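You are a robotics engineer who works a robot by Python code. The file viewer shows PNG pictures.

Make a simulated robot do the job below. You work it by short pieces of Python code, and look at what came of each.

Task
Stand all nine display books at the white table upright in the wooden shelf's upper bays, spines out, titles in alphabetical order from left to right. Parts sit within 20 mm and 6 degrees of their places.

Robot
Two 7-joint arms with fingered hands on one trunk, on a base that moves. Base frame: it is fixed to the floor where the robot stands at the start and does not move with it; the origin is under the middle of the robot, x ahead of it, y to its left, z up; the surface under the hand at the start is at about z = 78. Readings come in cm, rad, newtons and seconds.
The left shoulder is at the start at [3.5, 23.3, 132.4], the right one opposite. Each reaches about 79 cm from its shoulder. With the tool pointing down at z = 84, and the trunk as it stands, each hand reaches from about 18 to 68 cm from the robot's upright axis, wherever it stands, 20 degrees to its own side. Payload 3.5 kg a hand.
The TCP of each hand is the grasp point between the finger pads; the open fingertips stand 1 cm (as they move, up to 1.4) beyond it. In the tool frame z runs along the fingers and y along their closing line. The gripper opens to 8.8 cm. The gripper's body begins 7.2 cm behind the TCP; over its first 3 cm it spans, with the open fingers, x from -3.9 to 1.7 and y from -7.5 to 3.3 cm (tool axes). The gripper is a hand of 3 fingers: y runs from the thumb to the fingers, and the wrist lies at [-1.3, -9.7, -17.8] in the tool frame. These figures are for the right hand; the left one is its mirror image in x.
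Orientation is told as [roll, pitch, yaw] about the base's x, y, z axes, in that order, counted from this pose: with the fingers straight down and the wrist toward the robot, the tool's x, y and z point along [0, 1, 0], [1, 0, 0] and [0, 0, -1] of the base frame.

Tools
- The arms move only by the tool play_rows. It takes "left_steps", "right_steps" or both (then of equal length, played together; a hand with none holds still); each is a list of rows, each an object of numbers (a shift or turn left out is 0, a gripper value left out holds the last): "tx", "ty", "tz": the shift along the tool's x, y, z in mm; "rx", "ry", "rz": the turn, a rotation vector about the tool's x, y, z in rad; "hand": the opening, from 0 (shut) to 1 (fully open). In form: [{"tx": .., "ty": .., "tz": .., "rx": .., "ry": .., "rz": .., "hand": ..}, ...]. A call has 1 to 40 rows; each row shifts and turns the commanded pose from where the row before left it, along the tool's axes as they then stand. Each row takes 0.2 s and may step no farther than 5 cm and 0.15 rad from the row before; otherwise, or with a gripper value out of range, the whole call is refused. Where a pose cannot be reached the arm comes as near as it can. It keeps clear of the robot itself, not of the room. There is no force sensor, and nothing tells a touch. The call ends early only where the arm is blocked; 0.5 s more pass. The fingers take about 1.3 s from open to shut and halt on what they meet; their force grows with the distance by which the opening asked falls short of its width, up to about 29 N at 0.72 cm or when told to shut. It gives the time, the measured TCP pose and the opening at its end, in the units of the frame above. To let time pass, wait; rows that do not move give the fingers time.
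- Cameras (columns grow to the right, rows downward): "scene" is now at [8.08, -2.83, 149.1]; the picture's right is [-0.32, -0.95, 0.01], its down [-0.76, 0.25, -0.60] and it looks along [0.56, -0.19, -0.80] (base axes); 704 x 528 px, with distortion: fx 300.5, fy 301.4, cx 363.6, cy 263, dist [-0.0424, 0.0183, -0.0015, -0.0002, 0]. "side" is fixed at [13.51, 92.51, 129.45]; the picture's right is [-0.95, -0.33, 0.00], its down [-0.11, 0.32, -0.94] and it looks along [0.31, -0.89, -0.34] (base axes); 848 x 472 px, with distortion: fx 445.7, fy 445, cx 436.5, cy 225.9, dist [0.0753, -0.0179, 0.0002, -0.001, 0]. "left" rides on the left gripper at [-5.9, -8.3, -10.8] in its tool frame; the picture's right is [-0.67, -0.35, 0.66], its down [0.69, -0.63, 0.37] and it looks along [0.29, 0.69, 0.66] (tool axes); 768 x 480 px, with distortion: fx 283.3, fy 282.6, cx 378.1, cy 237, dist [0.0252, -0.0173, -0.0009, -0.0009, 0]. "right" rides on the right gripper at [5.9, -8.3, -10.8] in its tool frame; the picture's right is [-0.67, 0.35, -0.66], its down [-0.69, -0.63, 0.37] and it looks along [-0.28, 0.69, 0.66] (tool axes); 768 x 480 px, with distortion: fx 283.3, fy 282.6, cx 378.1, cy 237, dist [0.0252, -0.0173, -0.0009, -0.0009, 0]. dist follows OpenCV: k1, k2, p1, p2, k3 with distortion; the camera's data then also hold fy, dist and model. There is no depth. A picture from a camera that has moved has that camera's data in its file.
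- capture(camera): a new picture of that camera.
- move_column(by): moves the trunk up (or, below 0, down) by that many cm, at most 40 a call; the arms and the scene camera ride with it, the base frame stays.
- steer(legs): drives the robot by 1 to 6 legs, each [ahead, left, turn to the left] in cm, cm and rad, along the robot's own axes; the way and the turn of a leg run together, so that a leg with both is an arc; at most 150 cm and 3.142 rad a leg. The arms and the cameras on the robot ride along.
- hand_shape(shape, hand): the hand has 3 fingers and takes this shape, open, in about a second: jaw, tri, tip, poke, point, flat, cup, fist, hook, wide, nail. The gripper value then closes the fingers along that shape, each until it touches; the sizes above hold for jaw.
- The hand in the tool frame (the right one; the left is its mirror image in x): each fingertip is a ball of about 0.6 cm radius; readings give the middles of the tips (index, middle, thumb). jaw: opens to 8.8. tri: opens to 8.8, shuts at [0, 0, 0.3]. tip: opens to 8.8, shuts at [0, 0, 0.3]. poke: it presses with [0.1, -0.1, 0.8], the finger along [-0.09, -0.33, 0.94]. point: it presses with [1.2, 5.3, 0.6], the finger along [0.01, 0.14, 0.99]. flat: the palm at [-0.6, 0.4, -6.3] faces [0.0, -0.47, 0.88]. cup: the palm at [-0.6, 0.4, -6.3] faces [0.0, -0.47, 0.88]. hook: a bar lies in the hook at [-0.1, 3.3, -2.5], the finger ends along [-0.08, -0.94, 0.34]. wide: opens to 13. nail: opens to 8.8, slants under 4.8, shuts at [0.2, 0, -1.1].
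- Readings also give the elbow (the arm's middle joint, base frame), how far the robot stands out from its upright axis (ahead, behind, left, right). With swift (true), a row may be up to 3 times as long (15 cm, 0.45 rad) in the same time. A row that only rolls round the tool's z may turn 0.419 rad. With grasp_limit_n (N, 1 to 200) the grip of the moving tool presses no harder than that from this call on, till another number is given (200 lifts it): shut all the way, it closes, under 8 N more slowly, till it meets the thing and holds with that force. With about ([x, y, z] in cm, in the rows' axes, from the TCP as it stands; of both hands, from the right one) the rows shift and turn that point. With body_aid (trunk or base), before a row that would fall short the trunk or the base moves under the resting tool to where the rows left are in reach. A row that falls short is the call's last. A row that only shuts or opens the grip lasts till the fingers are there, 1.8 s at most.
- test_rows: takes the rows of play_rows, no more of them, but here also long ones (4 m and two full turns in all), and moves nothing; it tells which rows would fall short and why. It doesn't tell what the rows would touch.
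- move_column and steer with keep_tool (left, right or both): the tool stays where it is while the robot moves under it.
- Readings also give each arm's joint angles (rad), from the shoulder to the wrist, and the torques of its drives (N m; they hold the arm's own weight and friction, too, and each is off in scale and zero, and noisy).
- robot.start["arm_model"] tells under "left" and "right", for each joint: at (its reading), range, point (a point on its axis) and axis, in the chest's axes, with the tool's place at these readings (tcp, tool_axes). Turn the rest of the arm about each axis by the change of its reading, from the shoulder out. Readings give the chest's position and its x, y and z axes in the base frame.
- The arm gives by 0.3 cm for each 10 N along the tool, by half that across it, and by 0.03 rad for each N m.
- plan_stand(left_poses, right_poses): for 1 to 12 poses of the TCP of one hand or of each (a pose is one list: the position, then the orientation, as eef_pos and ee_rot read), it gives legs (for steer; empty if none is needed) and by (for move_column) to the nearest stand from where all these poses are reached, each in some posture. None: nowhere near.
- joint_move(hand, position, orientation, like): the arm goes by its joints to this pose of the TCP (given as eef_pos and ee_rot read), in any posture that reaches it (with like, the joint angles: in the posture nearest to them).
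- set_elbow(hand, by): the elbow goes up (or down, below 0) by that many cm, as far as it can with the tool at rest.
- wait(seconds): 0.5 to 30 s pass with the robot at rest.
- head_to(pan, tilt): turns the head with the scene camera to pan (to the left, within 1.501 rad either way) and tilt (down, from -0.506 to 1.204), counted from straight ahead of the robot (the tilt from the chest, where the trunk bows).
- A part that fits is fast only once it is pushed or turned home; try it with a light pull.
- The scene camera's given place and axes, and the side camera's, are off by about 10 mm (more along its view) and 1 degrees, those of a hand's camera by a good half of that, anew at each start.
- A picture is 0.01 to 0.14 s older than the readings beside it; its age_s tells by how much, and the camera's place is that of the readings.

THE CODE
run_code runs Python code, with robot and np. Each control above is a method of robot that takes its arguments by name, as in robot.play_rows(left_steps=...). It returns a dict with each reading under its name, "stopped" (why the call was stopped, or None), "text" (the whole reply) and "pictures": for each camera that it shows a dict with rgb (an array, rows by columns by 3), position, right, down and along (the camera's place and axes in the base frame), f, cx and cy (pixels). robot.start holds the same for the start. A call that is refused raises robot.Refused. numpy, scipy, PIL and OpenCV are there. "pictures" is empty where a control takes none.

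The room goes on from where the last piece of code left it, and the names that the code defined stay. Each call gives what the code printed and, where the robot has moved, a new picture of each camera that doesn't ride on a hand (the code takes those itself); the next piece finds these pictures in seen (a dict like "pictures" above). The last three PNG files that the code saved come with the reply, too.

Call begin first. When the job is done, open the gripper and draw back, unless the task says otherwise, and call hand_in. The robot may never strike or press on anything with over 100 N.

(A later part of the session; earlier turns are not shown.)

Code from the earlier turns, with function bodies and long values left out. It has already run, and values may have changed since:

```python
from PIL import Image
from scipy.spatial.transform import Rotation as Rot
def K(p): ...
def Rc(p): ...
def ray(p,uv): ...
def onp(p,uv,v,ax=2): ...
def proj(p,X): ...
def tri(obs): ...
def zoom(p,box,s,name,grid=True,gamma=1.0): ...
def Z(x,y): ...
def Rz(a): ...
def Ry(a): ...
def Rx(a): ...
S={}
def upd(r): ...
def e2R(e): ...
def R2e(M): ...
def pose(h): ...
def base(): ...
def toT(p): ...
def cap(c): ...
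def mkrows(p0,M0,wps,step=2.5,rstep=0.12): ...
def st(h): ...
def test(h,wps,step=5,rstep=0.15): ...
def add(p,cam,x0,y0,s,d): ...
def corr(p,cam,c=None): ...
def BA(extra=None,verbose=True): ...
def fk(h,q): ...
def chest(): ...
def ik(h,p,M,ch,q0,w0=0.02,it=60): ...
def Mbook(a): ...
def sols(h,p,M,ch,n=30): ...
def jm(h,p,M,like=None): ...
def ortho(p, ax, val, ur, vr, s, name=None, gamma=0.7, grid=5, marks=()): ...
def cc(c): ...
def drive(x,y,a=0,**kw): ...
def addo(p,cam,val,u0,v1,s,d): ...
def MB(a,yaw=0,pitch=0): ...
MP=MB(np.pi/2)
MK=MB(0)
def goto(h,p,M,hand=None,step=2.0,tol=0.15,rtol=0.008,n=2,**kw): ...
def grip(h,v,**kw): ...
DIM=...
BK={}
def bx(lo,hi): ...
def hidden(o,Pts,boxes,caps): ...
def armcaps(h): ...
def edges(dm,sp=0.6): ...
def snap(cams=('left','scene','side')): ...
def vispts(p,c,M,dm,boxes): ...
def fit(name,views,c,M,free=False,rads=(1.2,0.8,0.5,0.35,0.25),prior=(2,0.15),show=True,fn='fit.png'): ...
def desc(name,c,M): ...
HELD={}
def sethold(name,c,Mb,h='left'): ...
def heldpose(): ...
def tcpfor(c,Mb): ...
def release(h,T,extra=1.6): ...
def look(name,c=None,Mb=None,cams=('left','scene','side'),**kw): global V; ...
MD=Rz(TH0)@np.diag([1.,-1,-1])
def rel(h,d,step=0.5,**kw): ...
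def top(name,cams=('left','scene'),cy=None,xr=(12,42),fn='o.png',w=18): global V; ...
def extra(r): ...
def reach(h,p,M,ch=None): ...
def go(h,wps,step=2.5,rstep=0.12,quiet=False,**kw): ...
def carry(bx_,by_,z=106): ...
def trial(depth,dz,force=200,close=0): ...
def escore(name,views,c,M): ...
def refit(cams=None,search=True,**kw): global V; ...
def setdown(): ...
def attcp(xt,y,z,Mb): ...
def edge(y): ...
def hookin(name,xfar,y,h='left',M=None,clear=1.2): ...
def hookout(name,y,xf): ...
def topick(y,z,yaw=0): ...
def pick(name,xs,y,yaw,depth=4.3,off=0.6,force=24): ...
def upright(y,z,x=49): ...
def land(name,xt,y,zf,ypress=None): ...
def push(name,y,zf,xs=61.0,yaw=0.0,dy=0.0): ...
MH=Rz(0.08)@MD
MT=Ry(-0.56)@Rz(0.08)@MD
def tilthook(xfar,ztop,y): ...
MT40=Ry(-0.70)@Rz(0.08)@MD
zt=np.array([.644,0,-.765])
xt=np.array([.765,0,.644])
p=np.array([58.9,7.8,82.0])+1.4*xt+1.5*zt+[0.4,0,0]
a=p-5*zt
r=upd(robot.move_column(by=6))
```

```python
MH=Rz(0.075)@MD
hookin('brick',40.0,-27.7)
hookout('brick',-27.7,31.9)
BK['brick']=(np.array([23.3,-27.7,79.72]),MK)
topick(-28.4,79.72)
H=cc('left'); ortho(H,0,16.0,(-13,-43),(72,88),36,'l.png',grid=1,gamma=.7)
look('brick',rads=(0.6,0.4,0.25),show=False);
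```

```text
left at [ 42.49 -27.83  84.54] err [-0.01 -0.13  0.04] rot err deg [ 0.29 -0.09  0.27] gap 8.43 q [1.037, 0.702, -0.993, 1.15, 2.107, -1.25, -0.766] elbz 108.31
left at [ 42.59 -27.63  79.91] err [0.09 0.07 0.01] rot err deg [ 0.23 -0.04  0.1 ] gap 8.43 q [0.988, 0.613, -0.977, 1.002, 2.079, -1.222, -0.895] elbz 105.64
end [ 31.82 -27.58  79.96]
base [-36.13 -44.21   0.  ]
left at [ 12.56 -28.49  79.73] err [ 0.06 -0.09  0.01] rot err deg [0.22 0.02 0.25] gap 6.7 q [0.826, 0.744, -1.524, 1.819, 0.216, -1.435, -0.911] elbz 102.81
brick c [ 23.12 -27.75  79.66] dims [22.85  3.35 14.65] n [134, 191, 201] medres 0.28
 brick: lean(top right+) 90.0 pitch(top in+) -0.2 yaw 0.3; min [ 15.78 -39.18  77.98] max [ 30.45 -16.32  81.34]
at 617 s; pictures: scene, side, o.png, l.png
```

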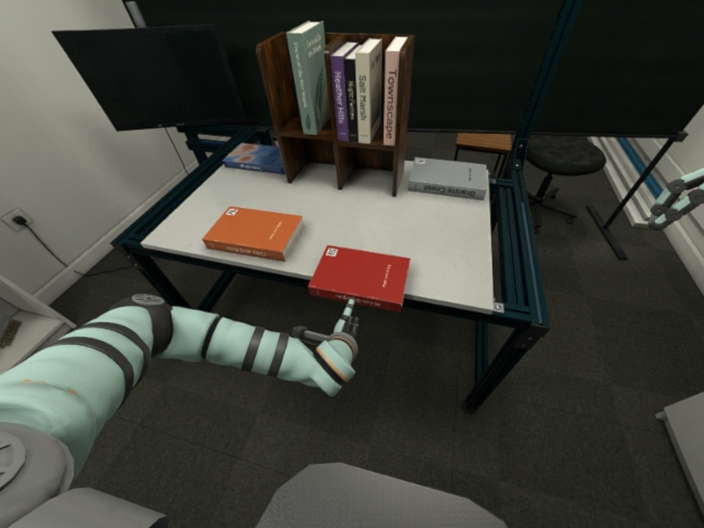

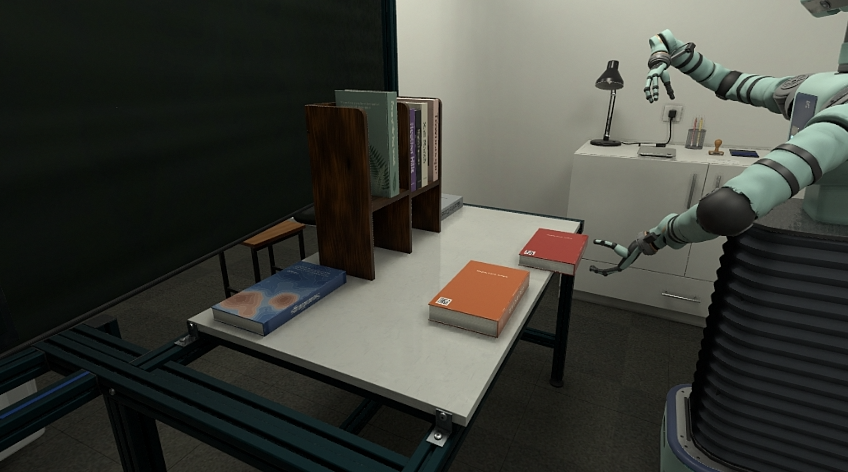

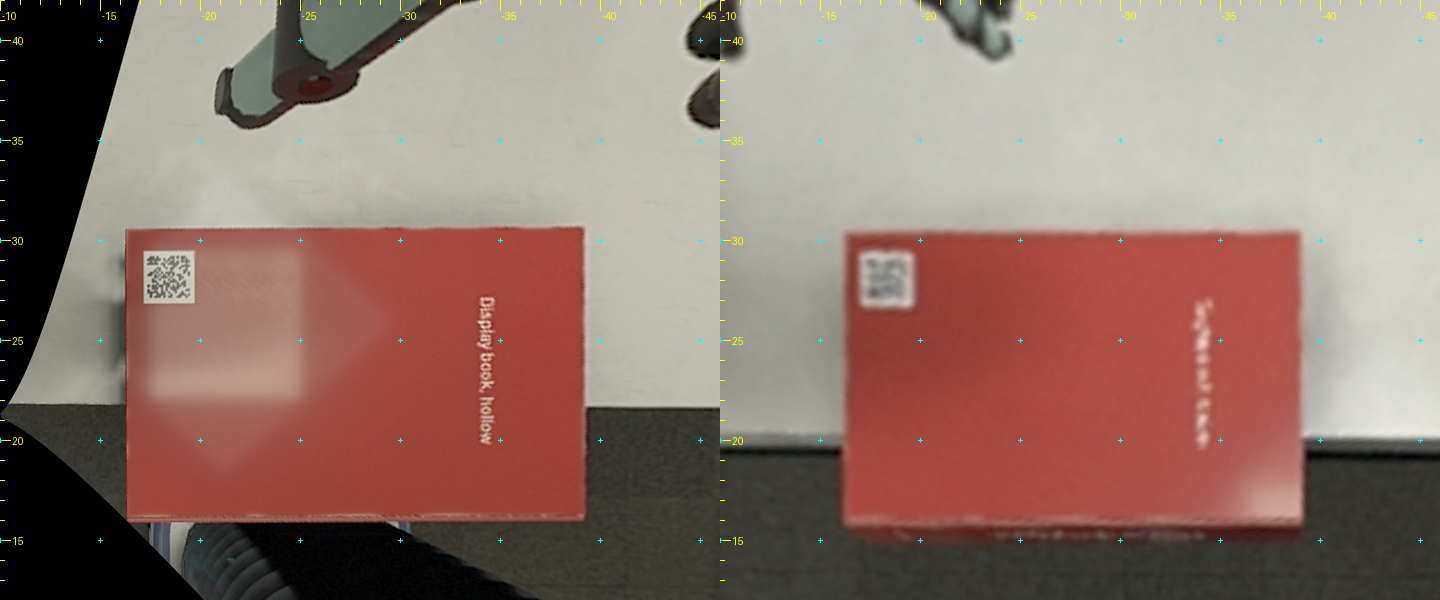

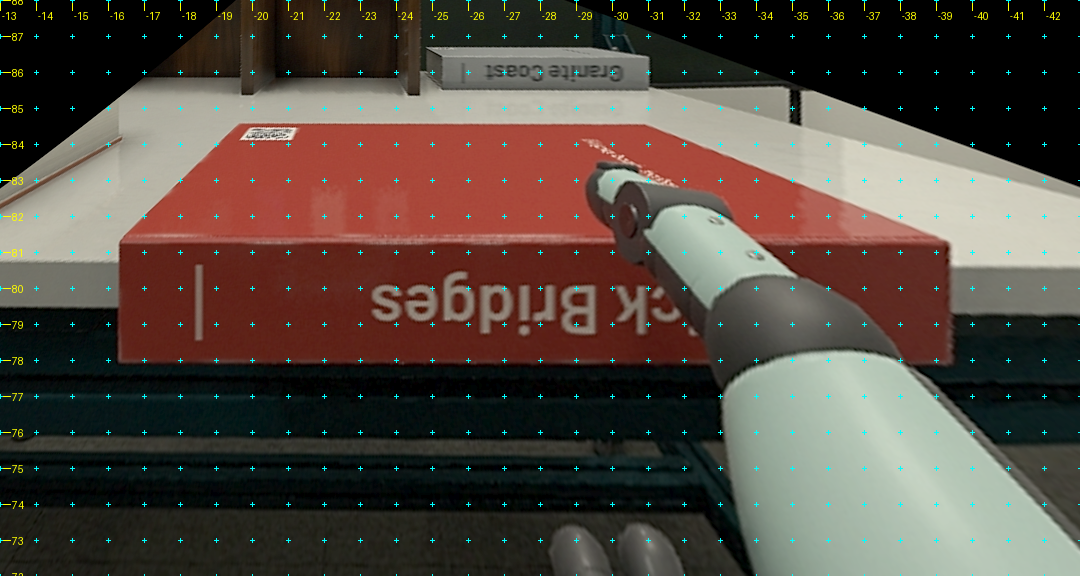

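```python
pick('brick',15.88,-27.75,0.0,off=0.8)
def tobay(bx_,by_,y,z):
    if np.linalg.norm(Rot.from_matrix(HELD['R']).as_rotvec())<0.1 and S['left_finger_gap']>1.5:
        carry(bx_,by_)
        upd(robot.head_to(pan=0.25,tilt=0.55))
        go('left',[tcpfor([48.5,y,z],MB(0))],step=1.5,quiet=True)
        el=S['left_elbow'][2]; upd(robot.set_elbow(hand='left',by=float(min(-1,96-el)))); st('left')
        upright(y,z,x=48.5)
tobay(-7,-10,4.2,110.7)
```

```text
left at [ 13.52 -28.56  79.84] err [-0.16 -0.01  0.12] rot err deg [-0.16 -0.02 -0.14] gap 6.7 q [0.843, 0.737, -1.52, 1.785, 0.22, -1.396, -0.922] elbz 103.05
left at [ 20.18 -28.54  79.61] err [-0.    0.01 -0.11] rot err deg [-0.1   0.04 -0.08] gap 6.7 q [0.946, 0.679, -1.517, 1.559, 0.253, -1.19, -1.011] elbz 104.36
gap 2.66 [[-0.67, 2.09, 0.26], [0.77, 2.16, 0.32], [-0.01, -2.01, 0.23]] None [ 20.39 -28.5   79.65]
 in hand t [-0.76 -0.08  2.81] rot [ 0.01 -0.2   0.1 ]
brick c [ 22.96 -27.7   82.19] dims [22.85  3.35 14.65] n [128, 151, 168] medres 0.31
 scores [np.float64(31.2)]
 brick: lean(top right+) 89.6 pitch(top in+) -0.2 yaw -0.6; min [ 15.52 -39.2   80.35] max [ 30.4  -16.2   84.03]
 in hand t [-0.52  0.06  2.8 ] rot [-0.7   0.33 -0.47]
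[[-0.67, 2.09, 0.26], [0.77, 2.16, 0.32], [-0.01, -2.01, 0.23]]
base [-21.84 -27.7    0.01]
base [-6.49 -9.81  0.  ]
left p [ 44.12   6.71 105.95] x [-0.01 -1.    0.  ] y [ 0. -0. -1.] z [ 1.   -0.01  0.  ] gap 2.47 q [1.306, 1.093, -1.286, 2.339, 1.038, -1.763, -0.969] elb [ 21.6   33.8  119.26]
left p [ 45.51   3.5  110.73] x [ 0.   -1.   -0.01] y [ 0.01  0.01 -1.  ] z [1.   0.   0.01] gap 2.47 q [0.688, 0.091, -0.262, 2.225, 0.785, -2.424, -1.831] elb [17.39 13.26 96.1 ]
left p [ 46.03   4.19 110.94] x [-0.08 -0.01  1.  ] y [ 0.01 -1.   -0.01] z [1.   0.01 0.08] gap 2.48 q [0.33, 0.218, -0.024, 2.225, 1.016, -0.974, -1.637] elb [ 7.9  19.67 91.48]
brick c [ 48.71   4.13 110.29] dims [22.85  3.35 14.65] n [133, 173, 179] medres 0.3
 scores [np.float64(31.0), np.float64(31.0), np.float64(31.0)]
 brick: lean(top right+) 0.7 pitch(top in+) 2.0 yaw 0.4; min [41.    2.32 98.6 ] max [ 56.43   5.95 121.98]
 in hand t [-0.85  0.1   2.62] rot [-0.59 -6.4  -0.09]
[[-0.8, 2.11, 0.33], [0.79, 2.11, 0.32], [0.0, -2.06, 0.25]]
at 647 s; pictures: scene, side, fit.png
```

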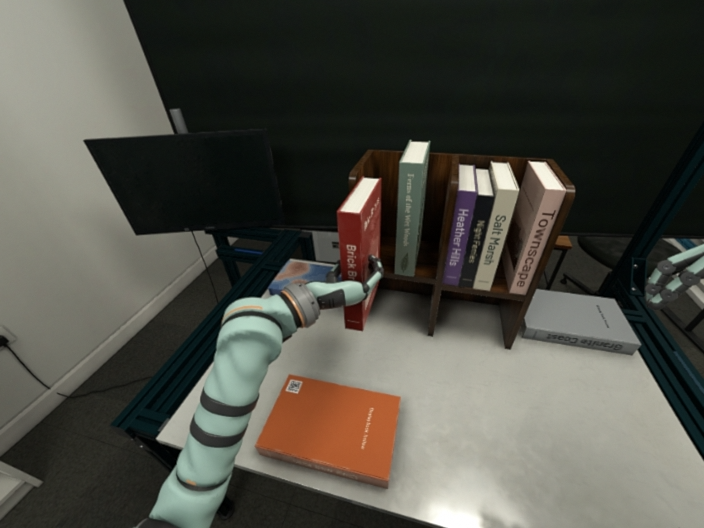

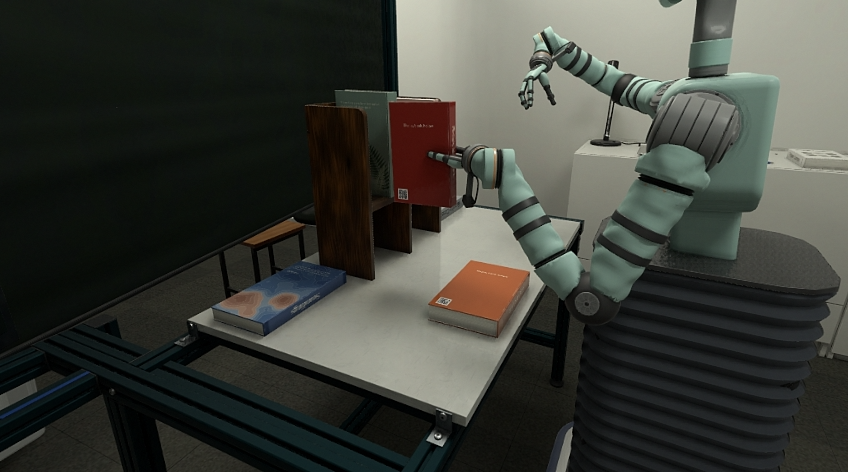

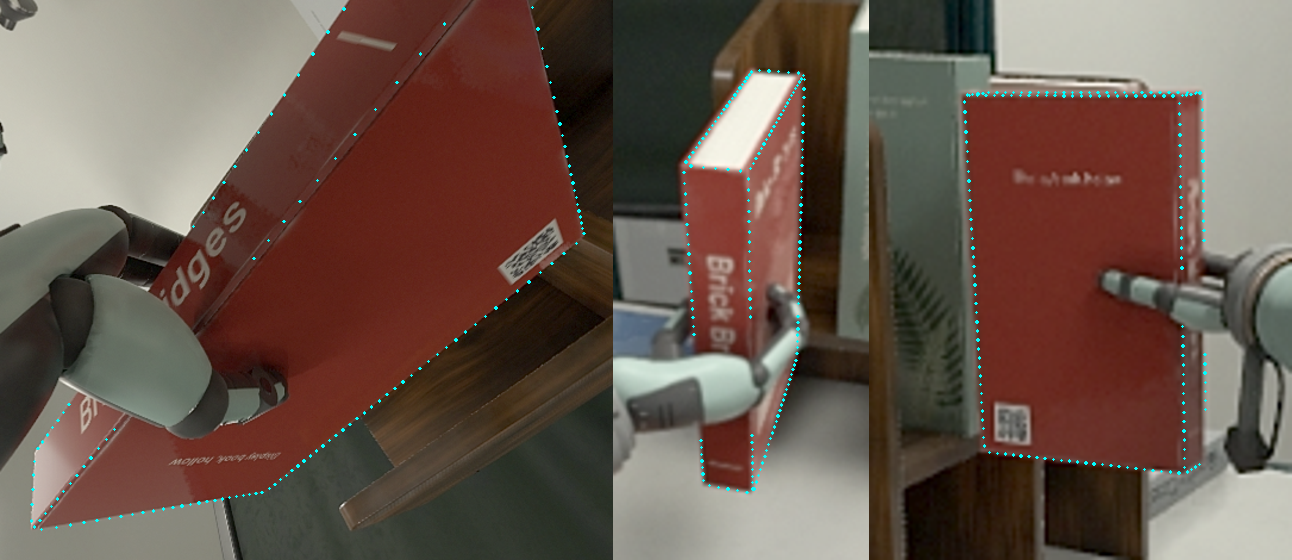

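```python
go('left',[tcpfor([50.5,4.8,110.0],MP),attcp(59.6,4.8,109.8,MP)],step=0.7,rstep=0.025)
c,Mb,_=refit(show=False); print(S['left_fingertips'])
ok=land('brick',59.65,6.55,97.32,ypress=6.65)
```

```text
left p [ 59.53   4.9  110.4 ] x [-0.11  0.    0.99] y [-0. -1.  0.] z [ 0.99 -0.    0.11] gap 2.51 q [0.642, 0.312, -0.044, 1.639, 1.272, -0.679, -2.04] elb [16.54 20.76 96.82]
brick c [ 62.24   4.99 109.66] dims [22.85  3.35 14.65] n [77, 176, 107] medres 0.31
 scores [np.float64(30.3), np.float64(30.2), np.float64(30.1)]
 brick: lean(top right+) -2.0 pitch(top in+) 1.0 yaw -0.5; min [54.68  2.8  98.05] max [ 69.8    7.17 121.26]
 in hand t [-1.04 -0.09  2.61] rot [-0.68 -7.47 -2.02]
[[-0.66, 2.04, 0.28], [0.79, 1.99, 0.23], [-0.06, -2.02, 0.16]]
left at [ 59.55   6.35 109.43] err [-0.1  -0.06 -0.  ] rot err deg [ 0.32 -0.03 -0.14] gap 2.52 q [0.62, 0.354, -0.051, 1.628, 1.332, -0.66, -2.126] elbz 96.87
brick c [ 62.3    6.45 108.85] dims [22.85  3.35 14.65] n [66, 171, 107] medres 0.3
 scores [np.float64(30.2)]
 brick: lean(top right+) 0.6 pitch(top in+) -0.2 yaw -0.3; min [54.92  4.56 97.39] max [ 69.68   8.33 120.32]
 in hand t [-0.93 -0.05  2.64] rot [-0.89 -7.31 -1.72]
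gap 5.07 [[-0.75, 3.2, 0.34], [0.8, 3.12, 0.42], [-0.08, -3.15, 0.31]]
brick c [ 62.39   6.5  108.69] dims [22.85  3.35 14.65] n [76, 164, 129] medres 0.32
 brick: lean(top right+) 0.4 pitch(top in+) -0.3 yaw -0.2; min [54.99  4.67 97.22] max [ 69.78   8.32 120.16]
at 657 s; pictures: scene, side, fit0.png, fit.png
```

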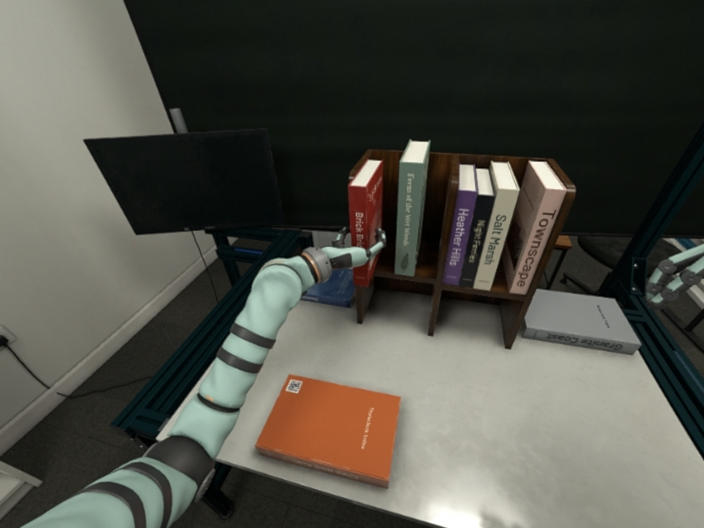

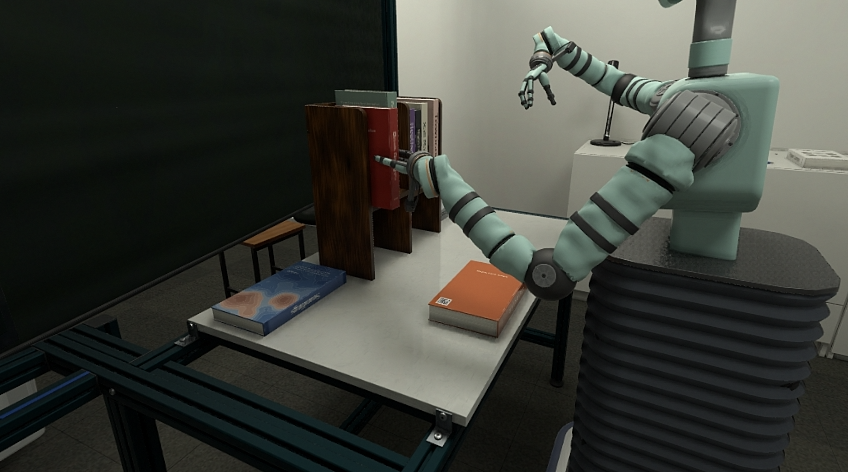

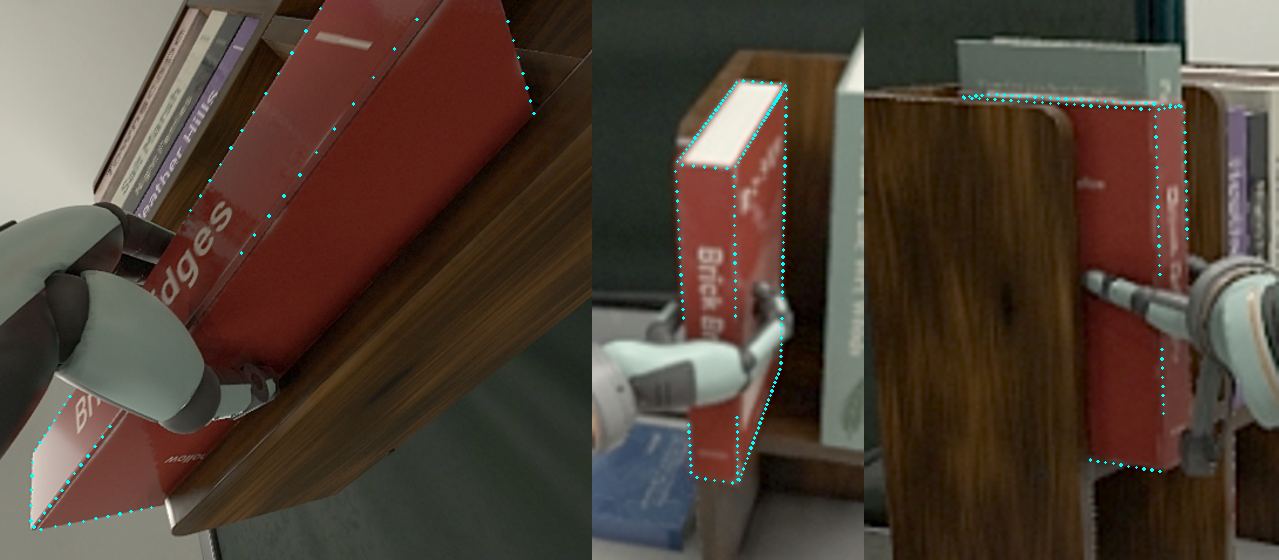

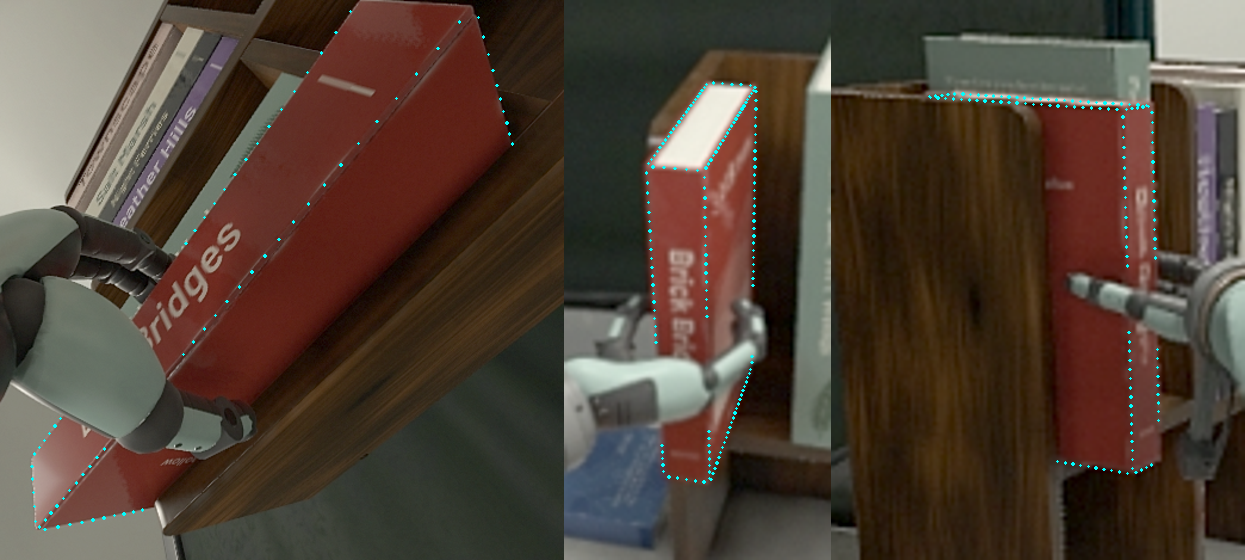

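```python
push('brick',6.5,97.32,xs=61.1,yaw=0.02)
go('left',[([48,-10.5,115],Rz(0.45)@MP)],step=2,quiet=True)
H=cc('left'); Sn=cc('scene')
a=ortho(H,0,60.8,(11,-13),(95,125),30,grid=1,gamma=.55); b=ortho(Sn,0,60.8,(11,-13),(95,125),30,grid=1,gamma=.55)
Image.fromarray(np.hstack([np.array(a),np.array(b)])).save('o.png'); print(H['position'])
```

```text
gap 0.74 [[-0.71, 1.0, 0.25], [0.8, 1.11, 0.44], [-0.01, -1.16, 0.31]] None [ 51.75   6.24 101.6 ]
left at [ 53.05   6.63 101.66] err [-0.01  0.13  0.04] rot err deg [-0.05 -0.18  0.16] gap 0.74 q [0.374, 0.302, -0.054, 1.826, 1.215, -0.721, -1.95] elbz 92.49
[ 60.2    6.31 101.7 ] [10.83, 2.56, 2.06, 6.08, 0.14, 0.3, 0.09]
brick c [ 68.34   6.26 108.69] dims [22.85  3.35 14.65] n [68, 184, 101] medres 0.29
 brick: lean(top right+) 0.2 pitch(top in+) 0.3 yaw 0.1; min [60.95  4.52 97.22] max [ 75.73   8.01 120.15]
[ 34.71  -7.76 109.37]
at 670 s; pictures: scene, side, fit.png, o.png
```

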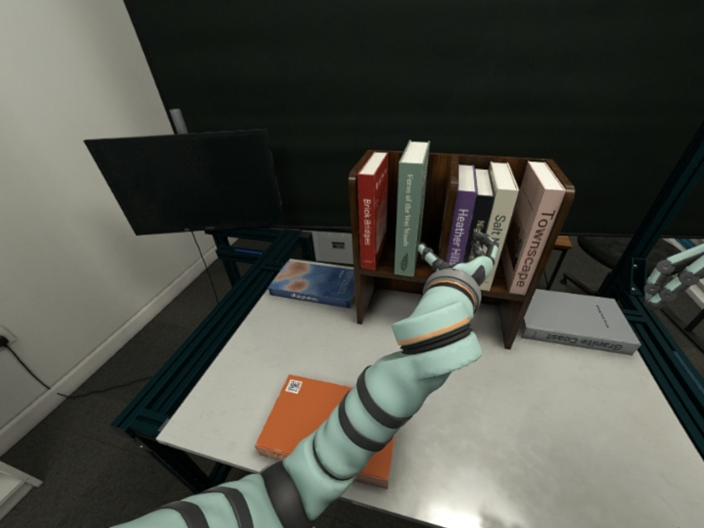

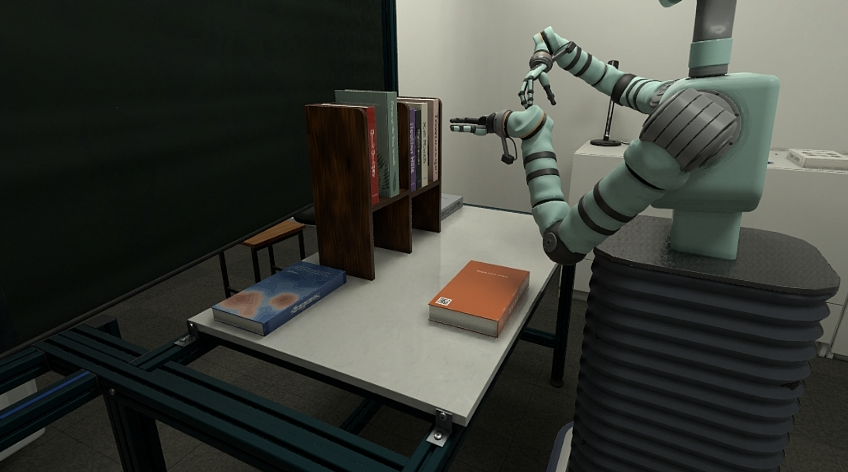

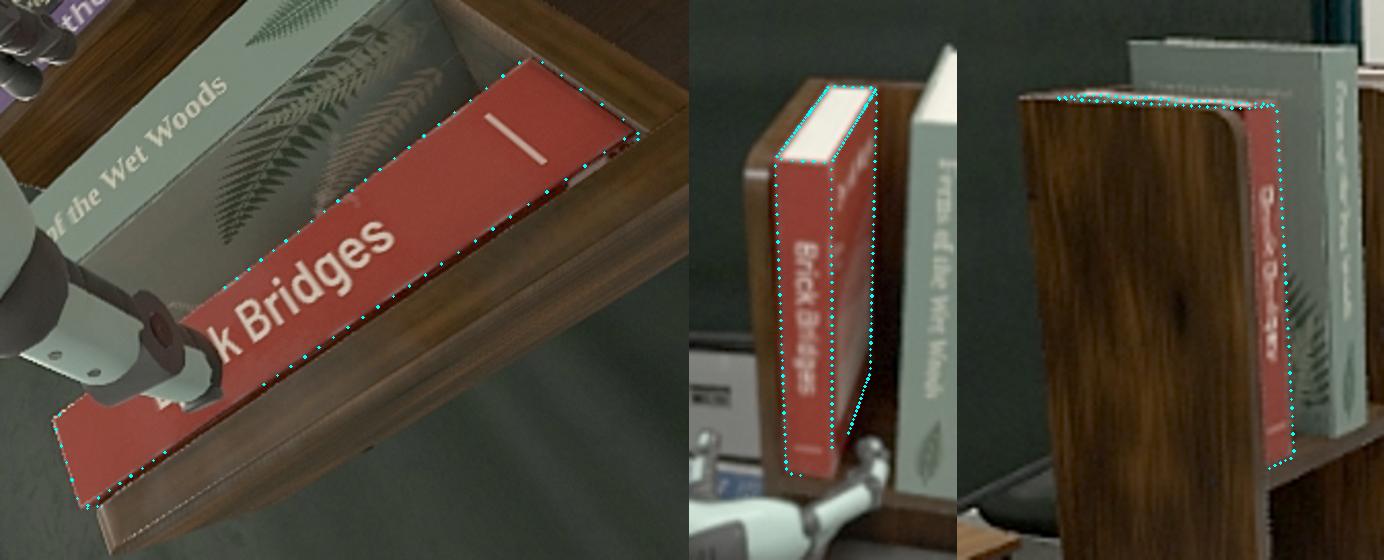

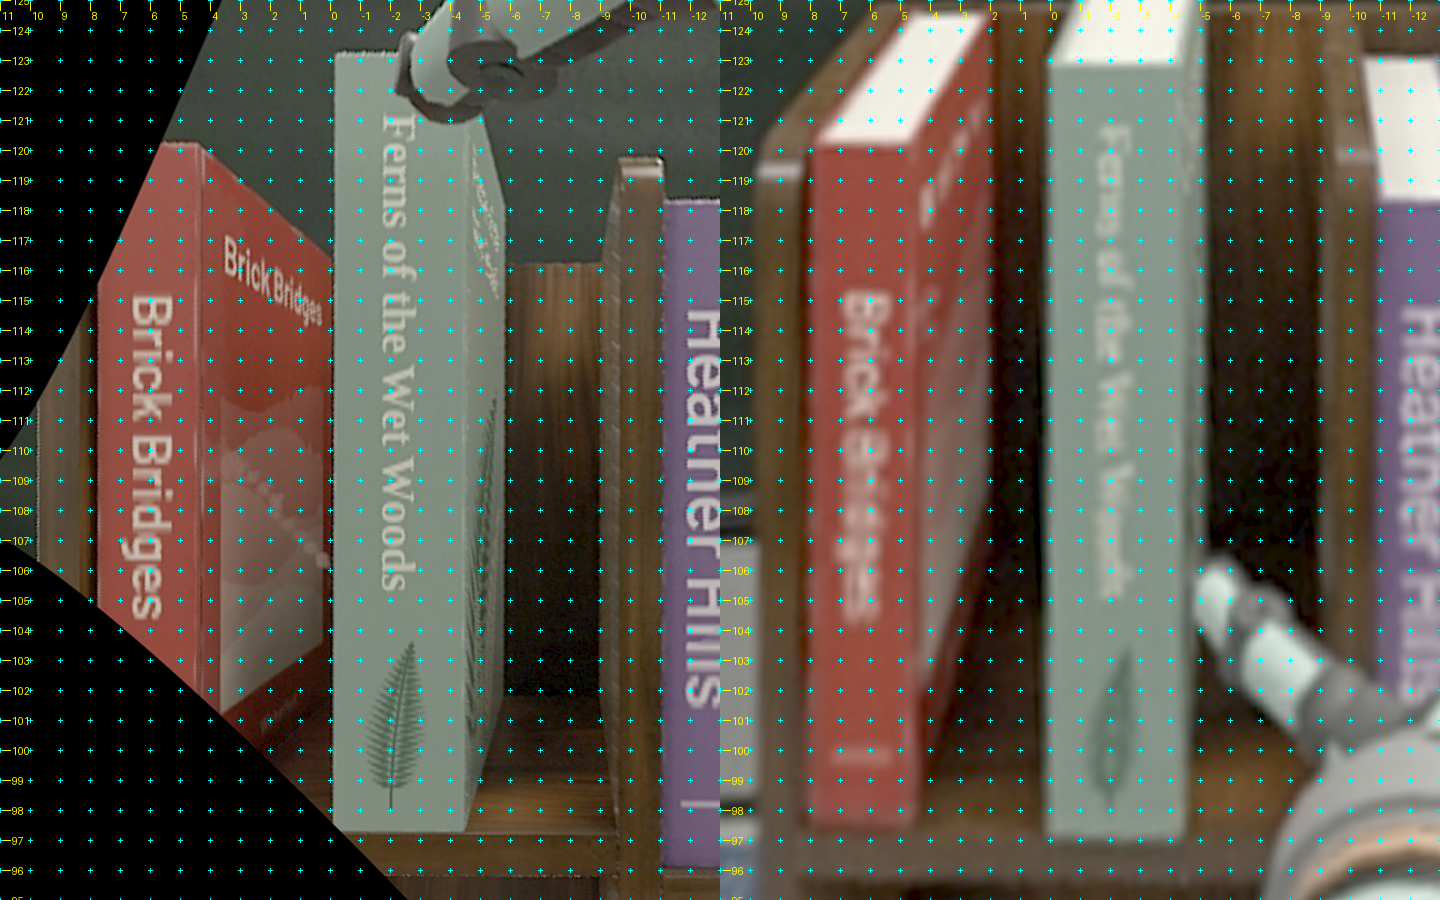

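```python
BK['brick']=(np.array([68.4,6.25,108.75]),MP); BK['fern']=(np.array([68.2,-2.33,110.22]),MP)
go('left',[([52,2.5,103],MP)],step=2,quiet=True)
upd(robot.hand_shape(shape='poke',hand='left')); print(S['left_fingertips'],S['left_finger_gap'])
H=cc('left'); Image.fromarray((255*(H['rgb']/255.)**.6).astype(np.uint8)).save('l.png')
zoom(cc('scene'),(280,220,440,350),6,'z.png',gamma=.6)
```

```text
[[-0.11, 0.56, 0.38], [0.8, -0.29, -3.35], [-0.99, 0.23, -3.18]] 0.0
at 674 s; pictures: scene, side, l.png, z.png
```

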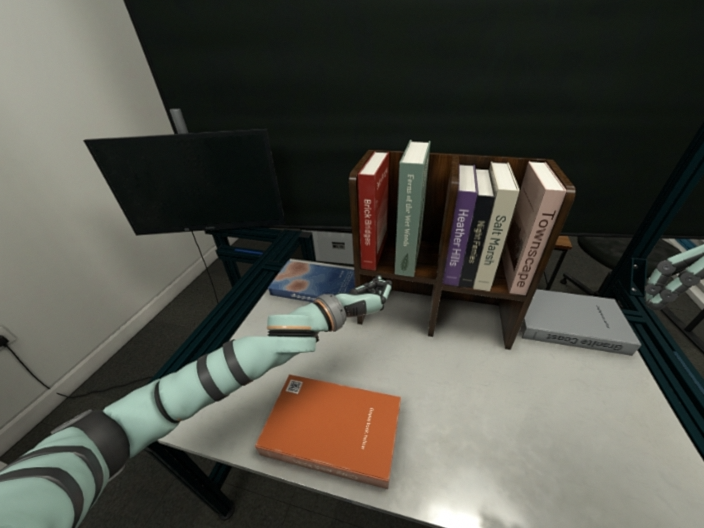

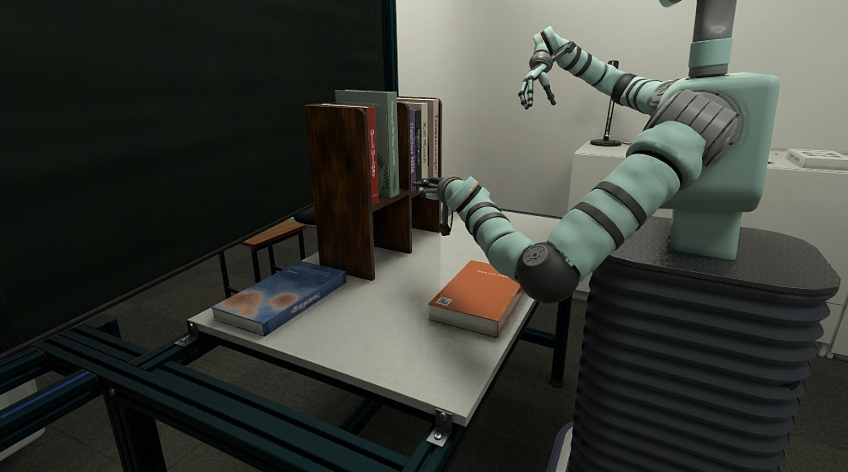

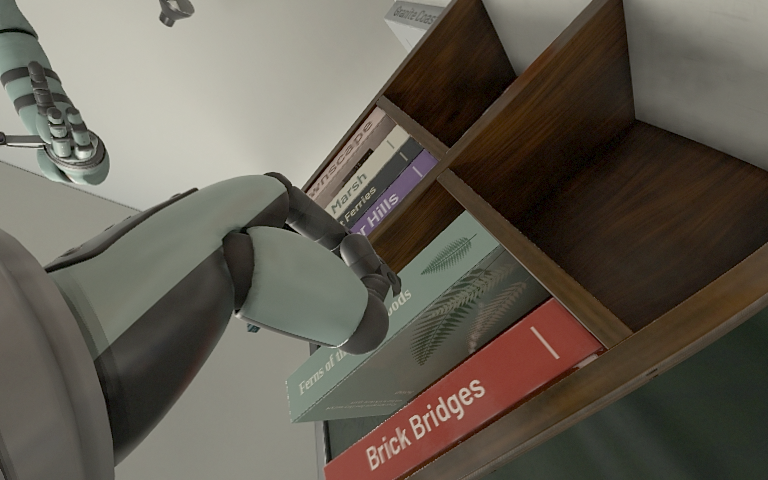

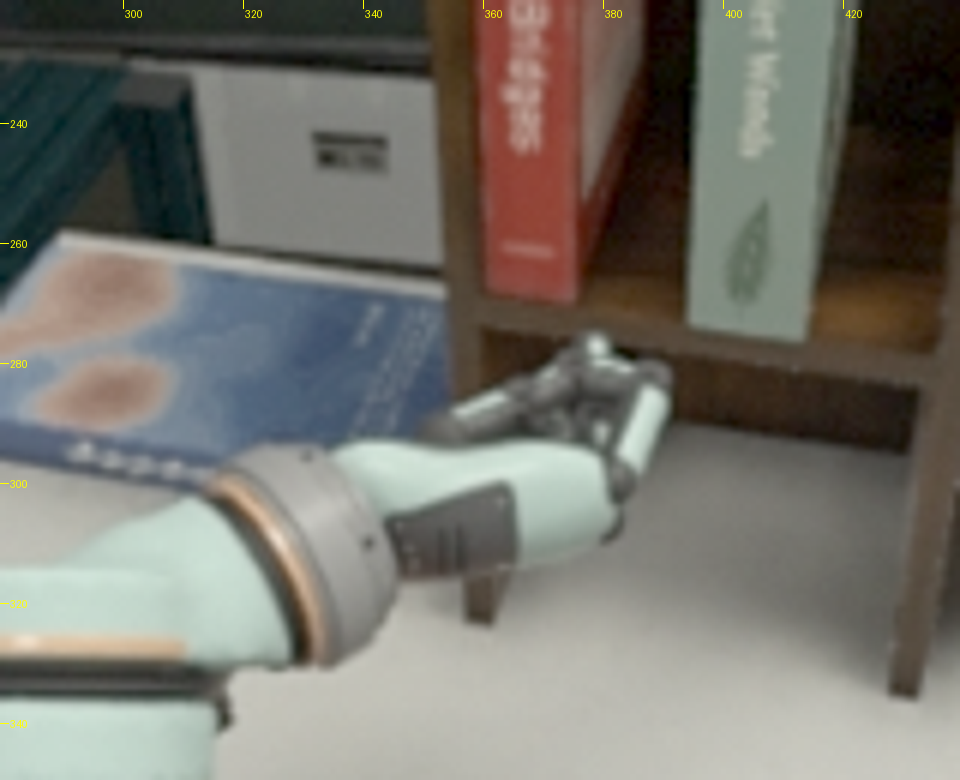

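```python
upd(robot.set_elbow(hand='left',by=-5))
goto('left',[58,3.95,100.3],MP)
goto('left',[62.2,3.95,100.3],MP,step=0.5,n=1)
go('left',[([62.2,5.0,100.3],MP)],step=0.2); print(S['left_fingertips'],S['left_joint torques'])
go('left',[([62.2,4.2,100.3],MP),([55,4.2,100.5],MP)],step=0.6,quiet=True)
go('left',[([50,3,107],MP)],step=2,quiet=True)
upd(robot.hand_shape(shape='tri',hand='left'))
look('brick',rads=(0.6,0.4,0.25));
look('fern',rads=(0.5,0.3,0.2),fn='fit2.png');
```

```text
left at [ 58.05   3.95 100.27] err [ 0.05  0.   -0.03] rot err deg [ 0.23 -0.07 -0.41] gap 0.0 q [0.653, 0.681, -0.593, 1.578, 0.979, -0.119, -1.627] elbz 100.52
left at [ 62.21   3.98 100.21] err [ 0.01  0.03 -0.09] rot err deg [0.12 0.39 0.16] gap 0.0 q [0.855, 0.73, -0.815, 1.377, 1.026, 0.054, -1.585] elbz 104.9
left p [ 62.15   4.74 100.23] x [-0.  0.  1.] y [-0.01 -1.    0.  ] z [ 1.   -0.01  0.  ] gap 0.0 q [0.866, 0.766, -0.857, 1.379, 1.018, 0.11, -1.566] elb [ 20.03  29.72 105.55]
[[-0.09, 0.24, 0.34], [0.81, -0.33, -3.98], [-0.5, -0.28, -3.52]] [12.18, 7.71, 6.2, 1.63, 0.04, 0.47, 0.02]
brick c [ 68.39   6.49 108.72] dims [22.85  3.35 14.65] n [72, 201, 100] medres 0.31
 brick: lean(top right+) 0.3 pitch(top in+) 0.2 yaw 0.4; min [61.03  4.76 97.27] max [ 75.75   8.23 120.17]
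fern c [ 68.15  -2.36 110.28] dims [25.8  4.3 15.3] n [124, 210, 169] medres 0.3
 fern: lean(top right+) -0.0 pitch(top in+) -0.1 yaw -0.3; min [60.46 -4.6  97.36] max [ 75.84  -0.13 123.19]
at 688 s; pictures: scene, side, fit.png, fit2.png
```

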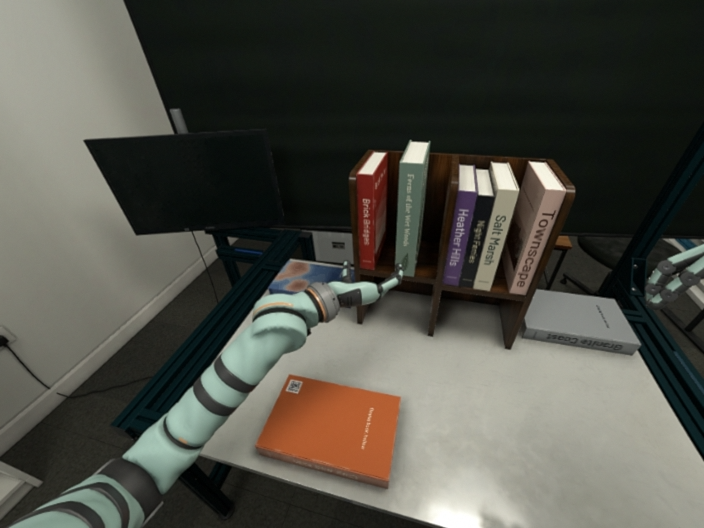

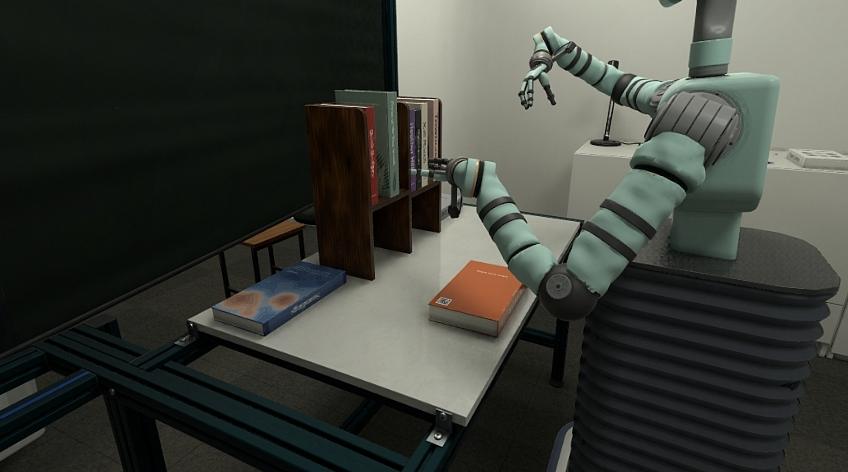

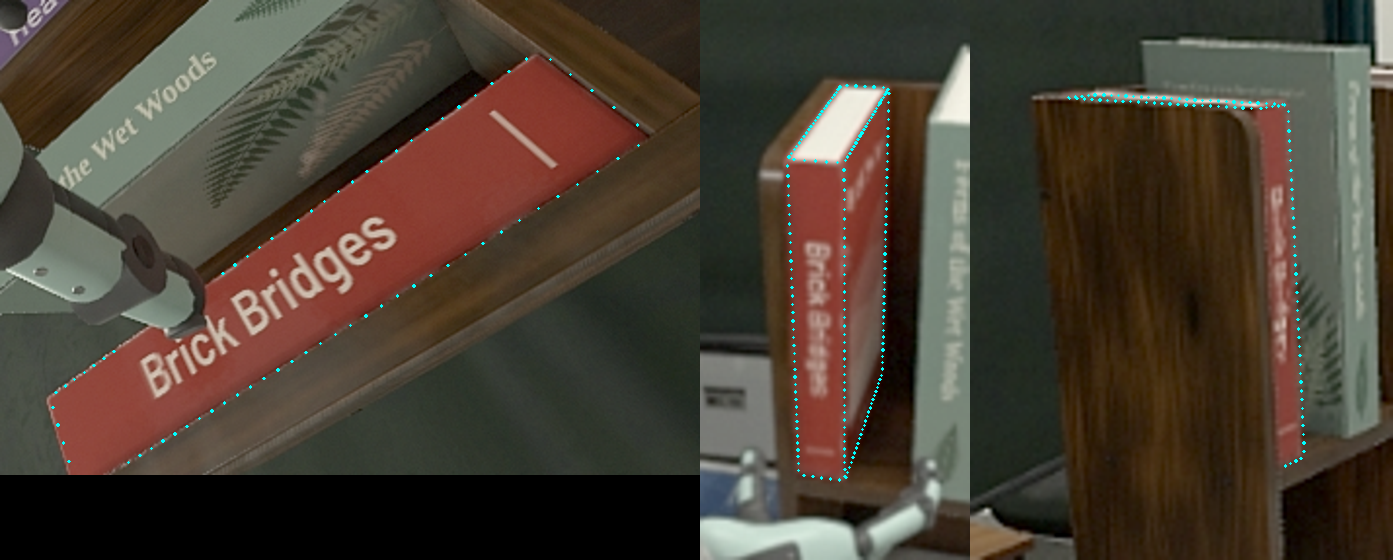

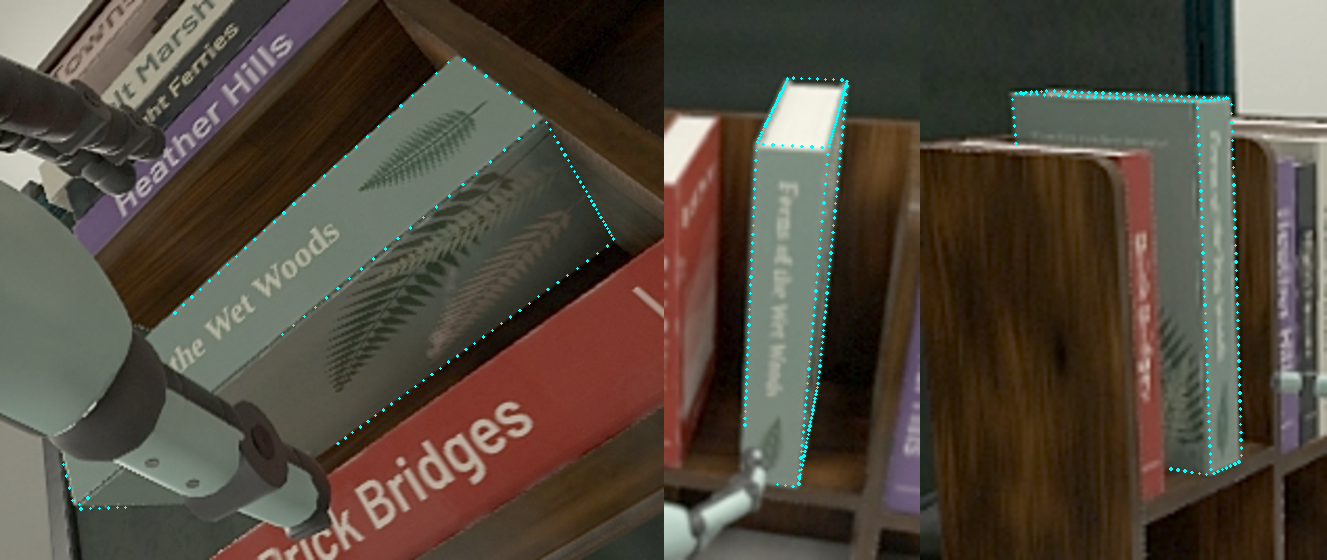

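```python
go('left',[([42,6,110],MP)],step=3,quiet=True)
drive(-12,-6.5)
upd(robot.head_to(pan=0.25,tilt=0.85))
go('left',[([35,13,100],MH,0.95)],step=3,rstep=0.1)
top('clay',xr=(17,47))
```

```text
base [-12.59  -6.48  -0.  ]
left p [34.99 13.18 99.96] x [ 1.    0.08 -0.  ] y [ 0.08 -1.   -0.01] z [-0.    0.01 -1.  ] gap 8.22 q [0.862, 0.979, -0.511, 1.731, 2.211, -1.703, -0.239] elb [ 12.49  38.27 110.23]
at 695 s; pictures: scene, side, o.png
```

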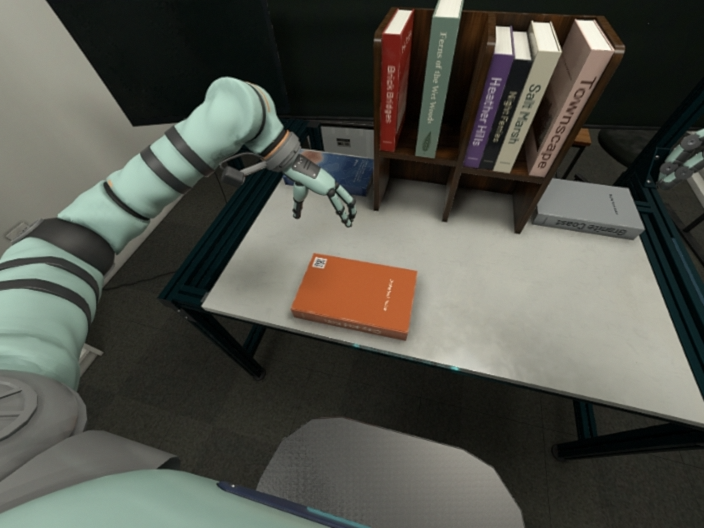

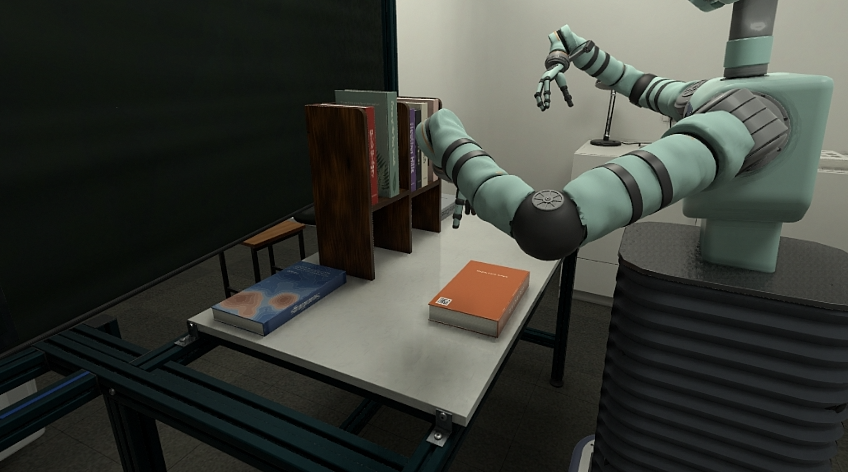

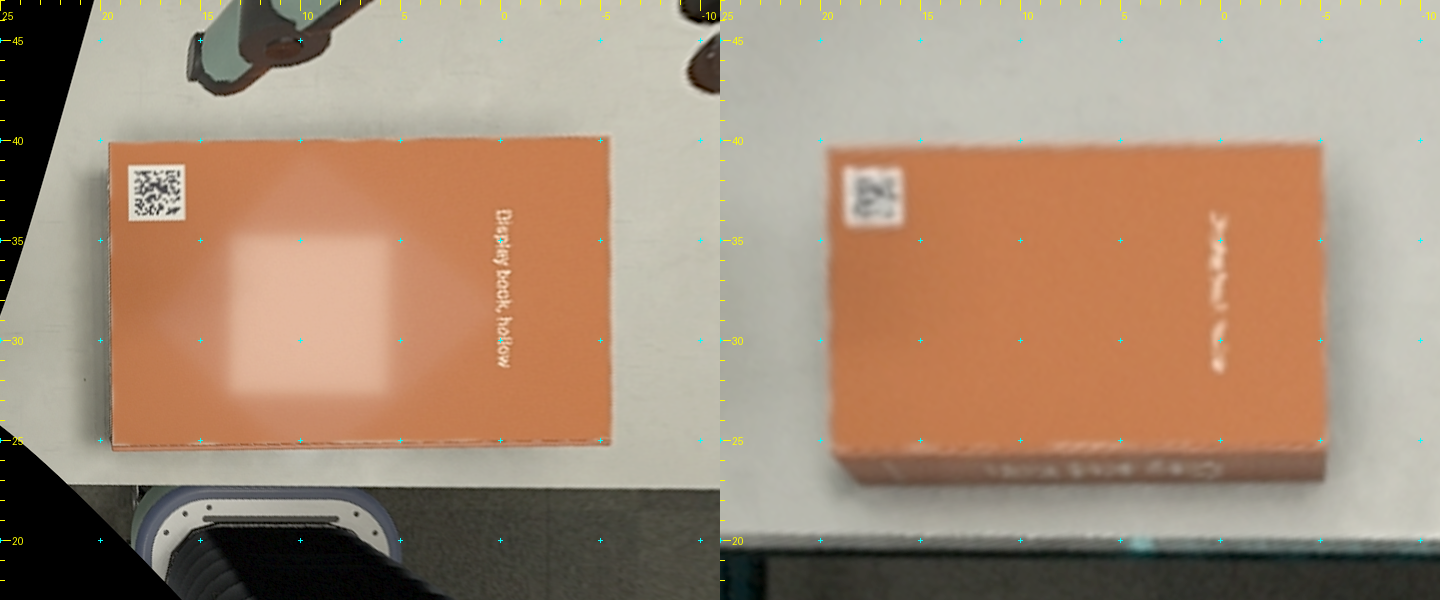

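```python
DIM['clay']=[24.9,3.95,15.35]
hookin('clay',40.0,7.1)
hookout('clay',7.1,32.6)
BK['clay']=(np.array([23.65,7.1,80.0]),MK)
topick(6.3,80.0)
H=cc('left'); ortho(H,0,16.0,(22,-8),(72,88),36,'l.png',grid=1,gamma=.7)
look('clay',rads=(0.6,0.4,0.25),show=False);
```

```text
left at [42.26  6.89 84.63] err [-0.24 -0.21  0.13] rot err deg [0.51 0.15 0.05] gap 8.22 q [0.887, 0.552, -0.607, 1.148, 1.871, -1.531, -0.649] elbz 103.74
left at [42.47  6.9  79.91] err [-0.03 -0.2   0.01] rot err deg [ 0.06  0.   -0.01] gap 8.22 q [0.859, 0.478, -0.599, 1.0, 1.822, -1.459, -0.808] elbz 102.2
end [32.54  6.99 79.87]
base [-36.25  -9.3   -0.  ]
left at [12.58  6.34 80.28] err [0.08 0.04 0.28] rot err deg [ 0.22 -0.01 -0.32] gap 6.45 q [0.6, 0.712, -1.241, 1.845, 0.138, -1.386, -1.183] elbz 98.87
clay c [23.53  7.18 79.96] dims [24.9   3.95 15.35] n [152, 206, 212] medres 0.29
 clay: lean(top right+) 90.1 pitch(top in+) -0.5 yaw -0.0; min [15.77 -5.32 77.96] max [31.28 19.68 81.96]
at 722 s; pictures: scene, side, o.png, l.png
```

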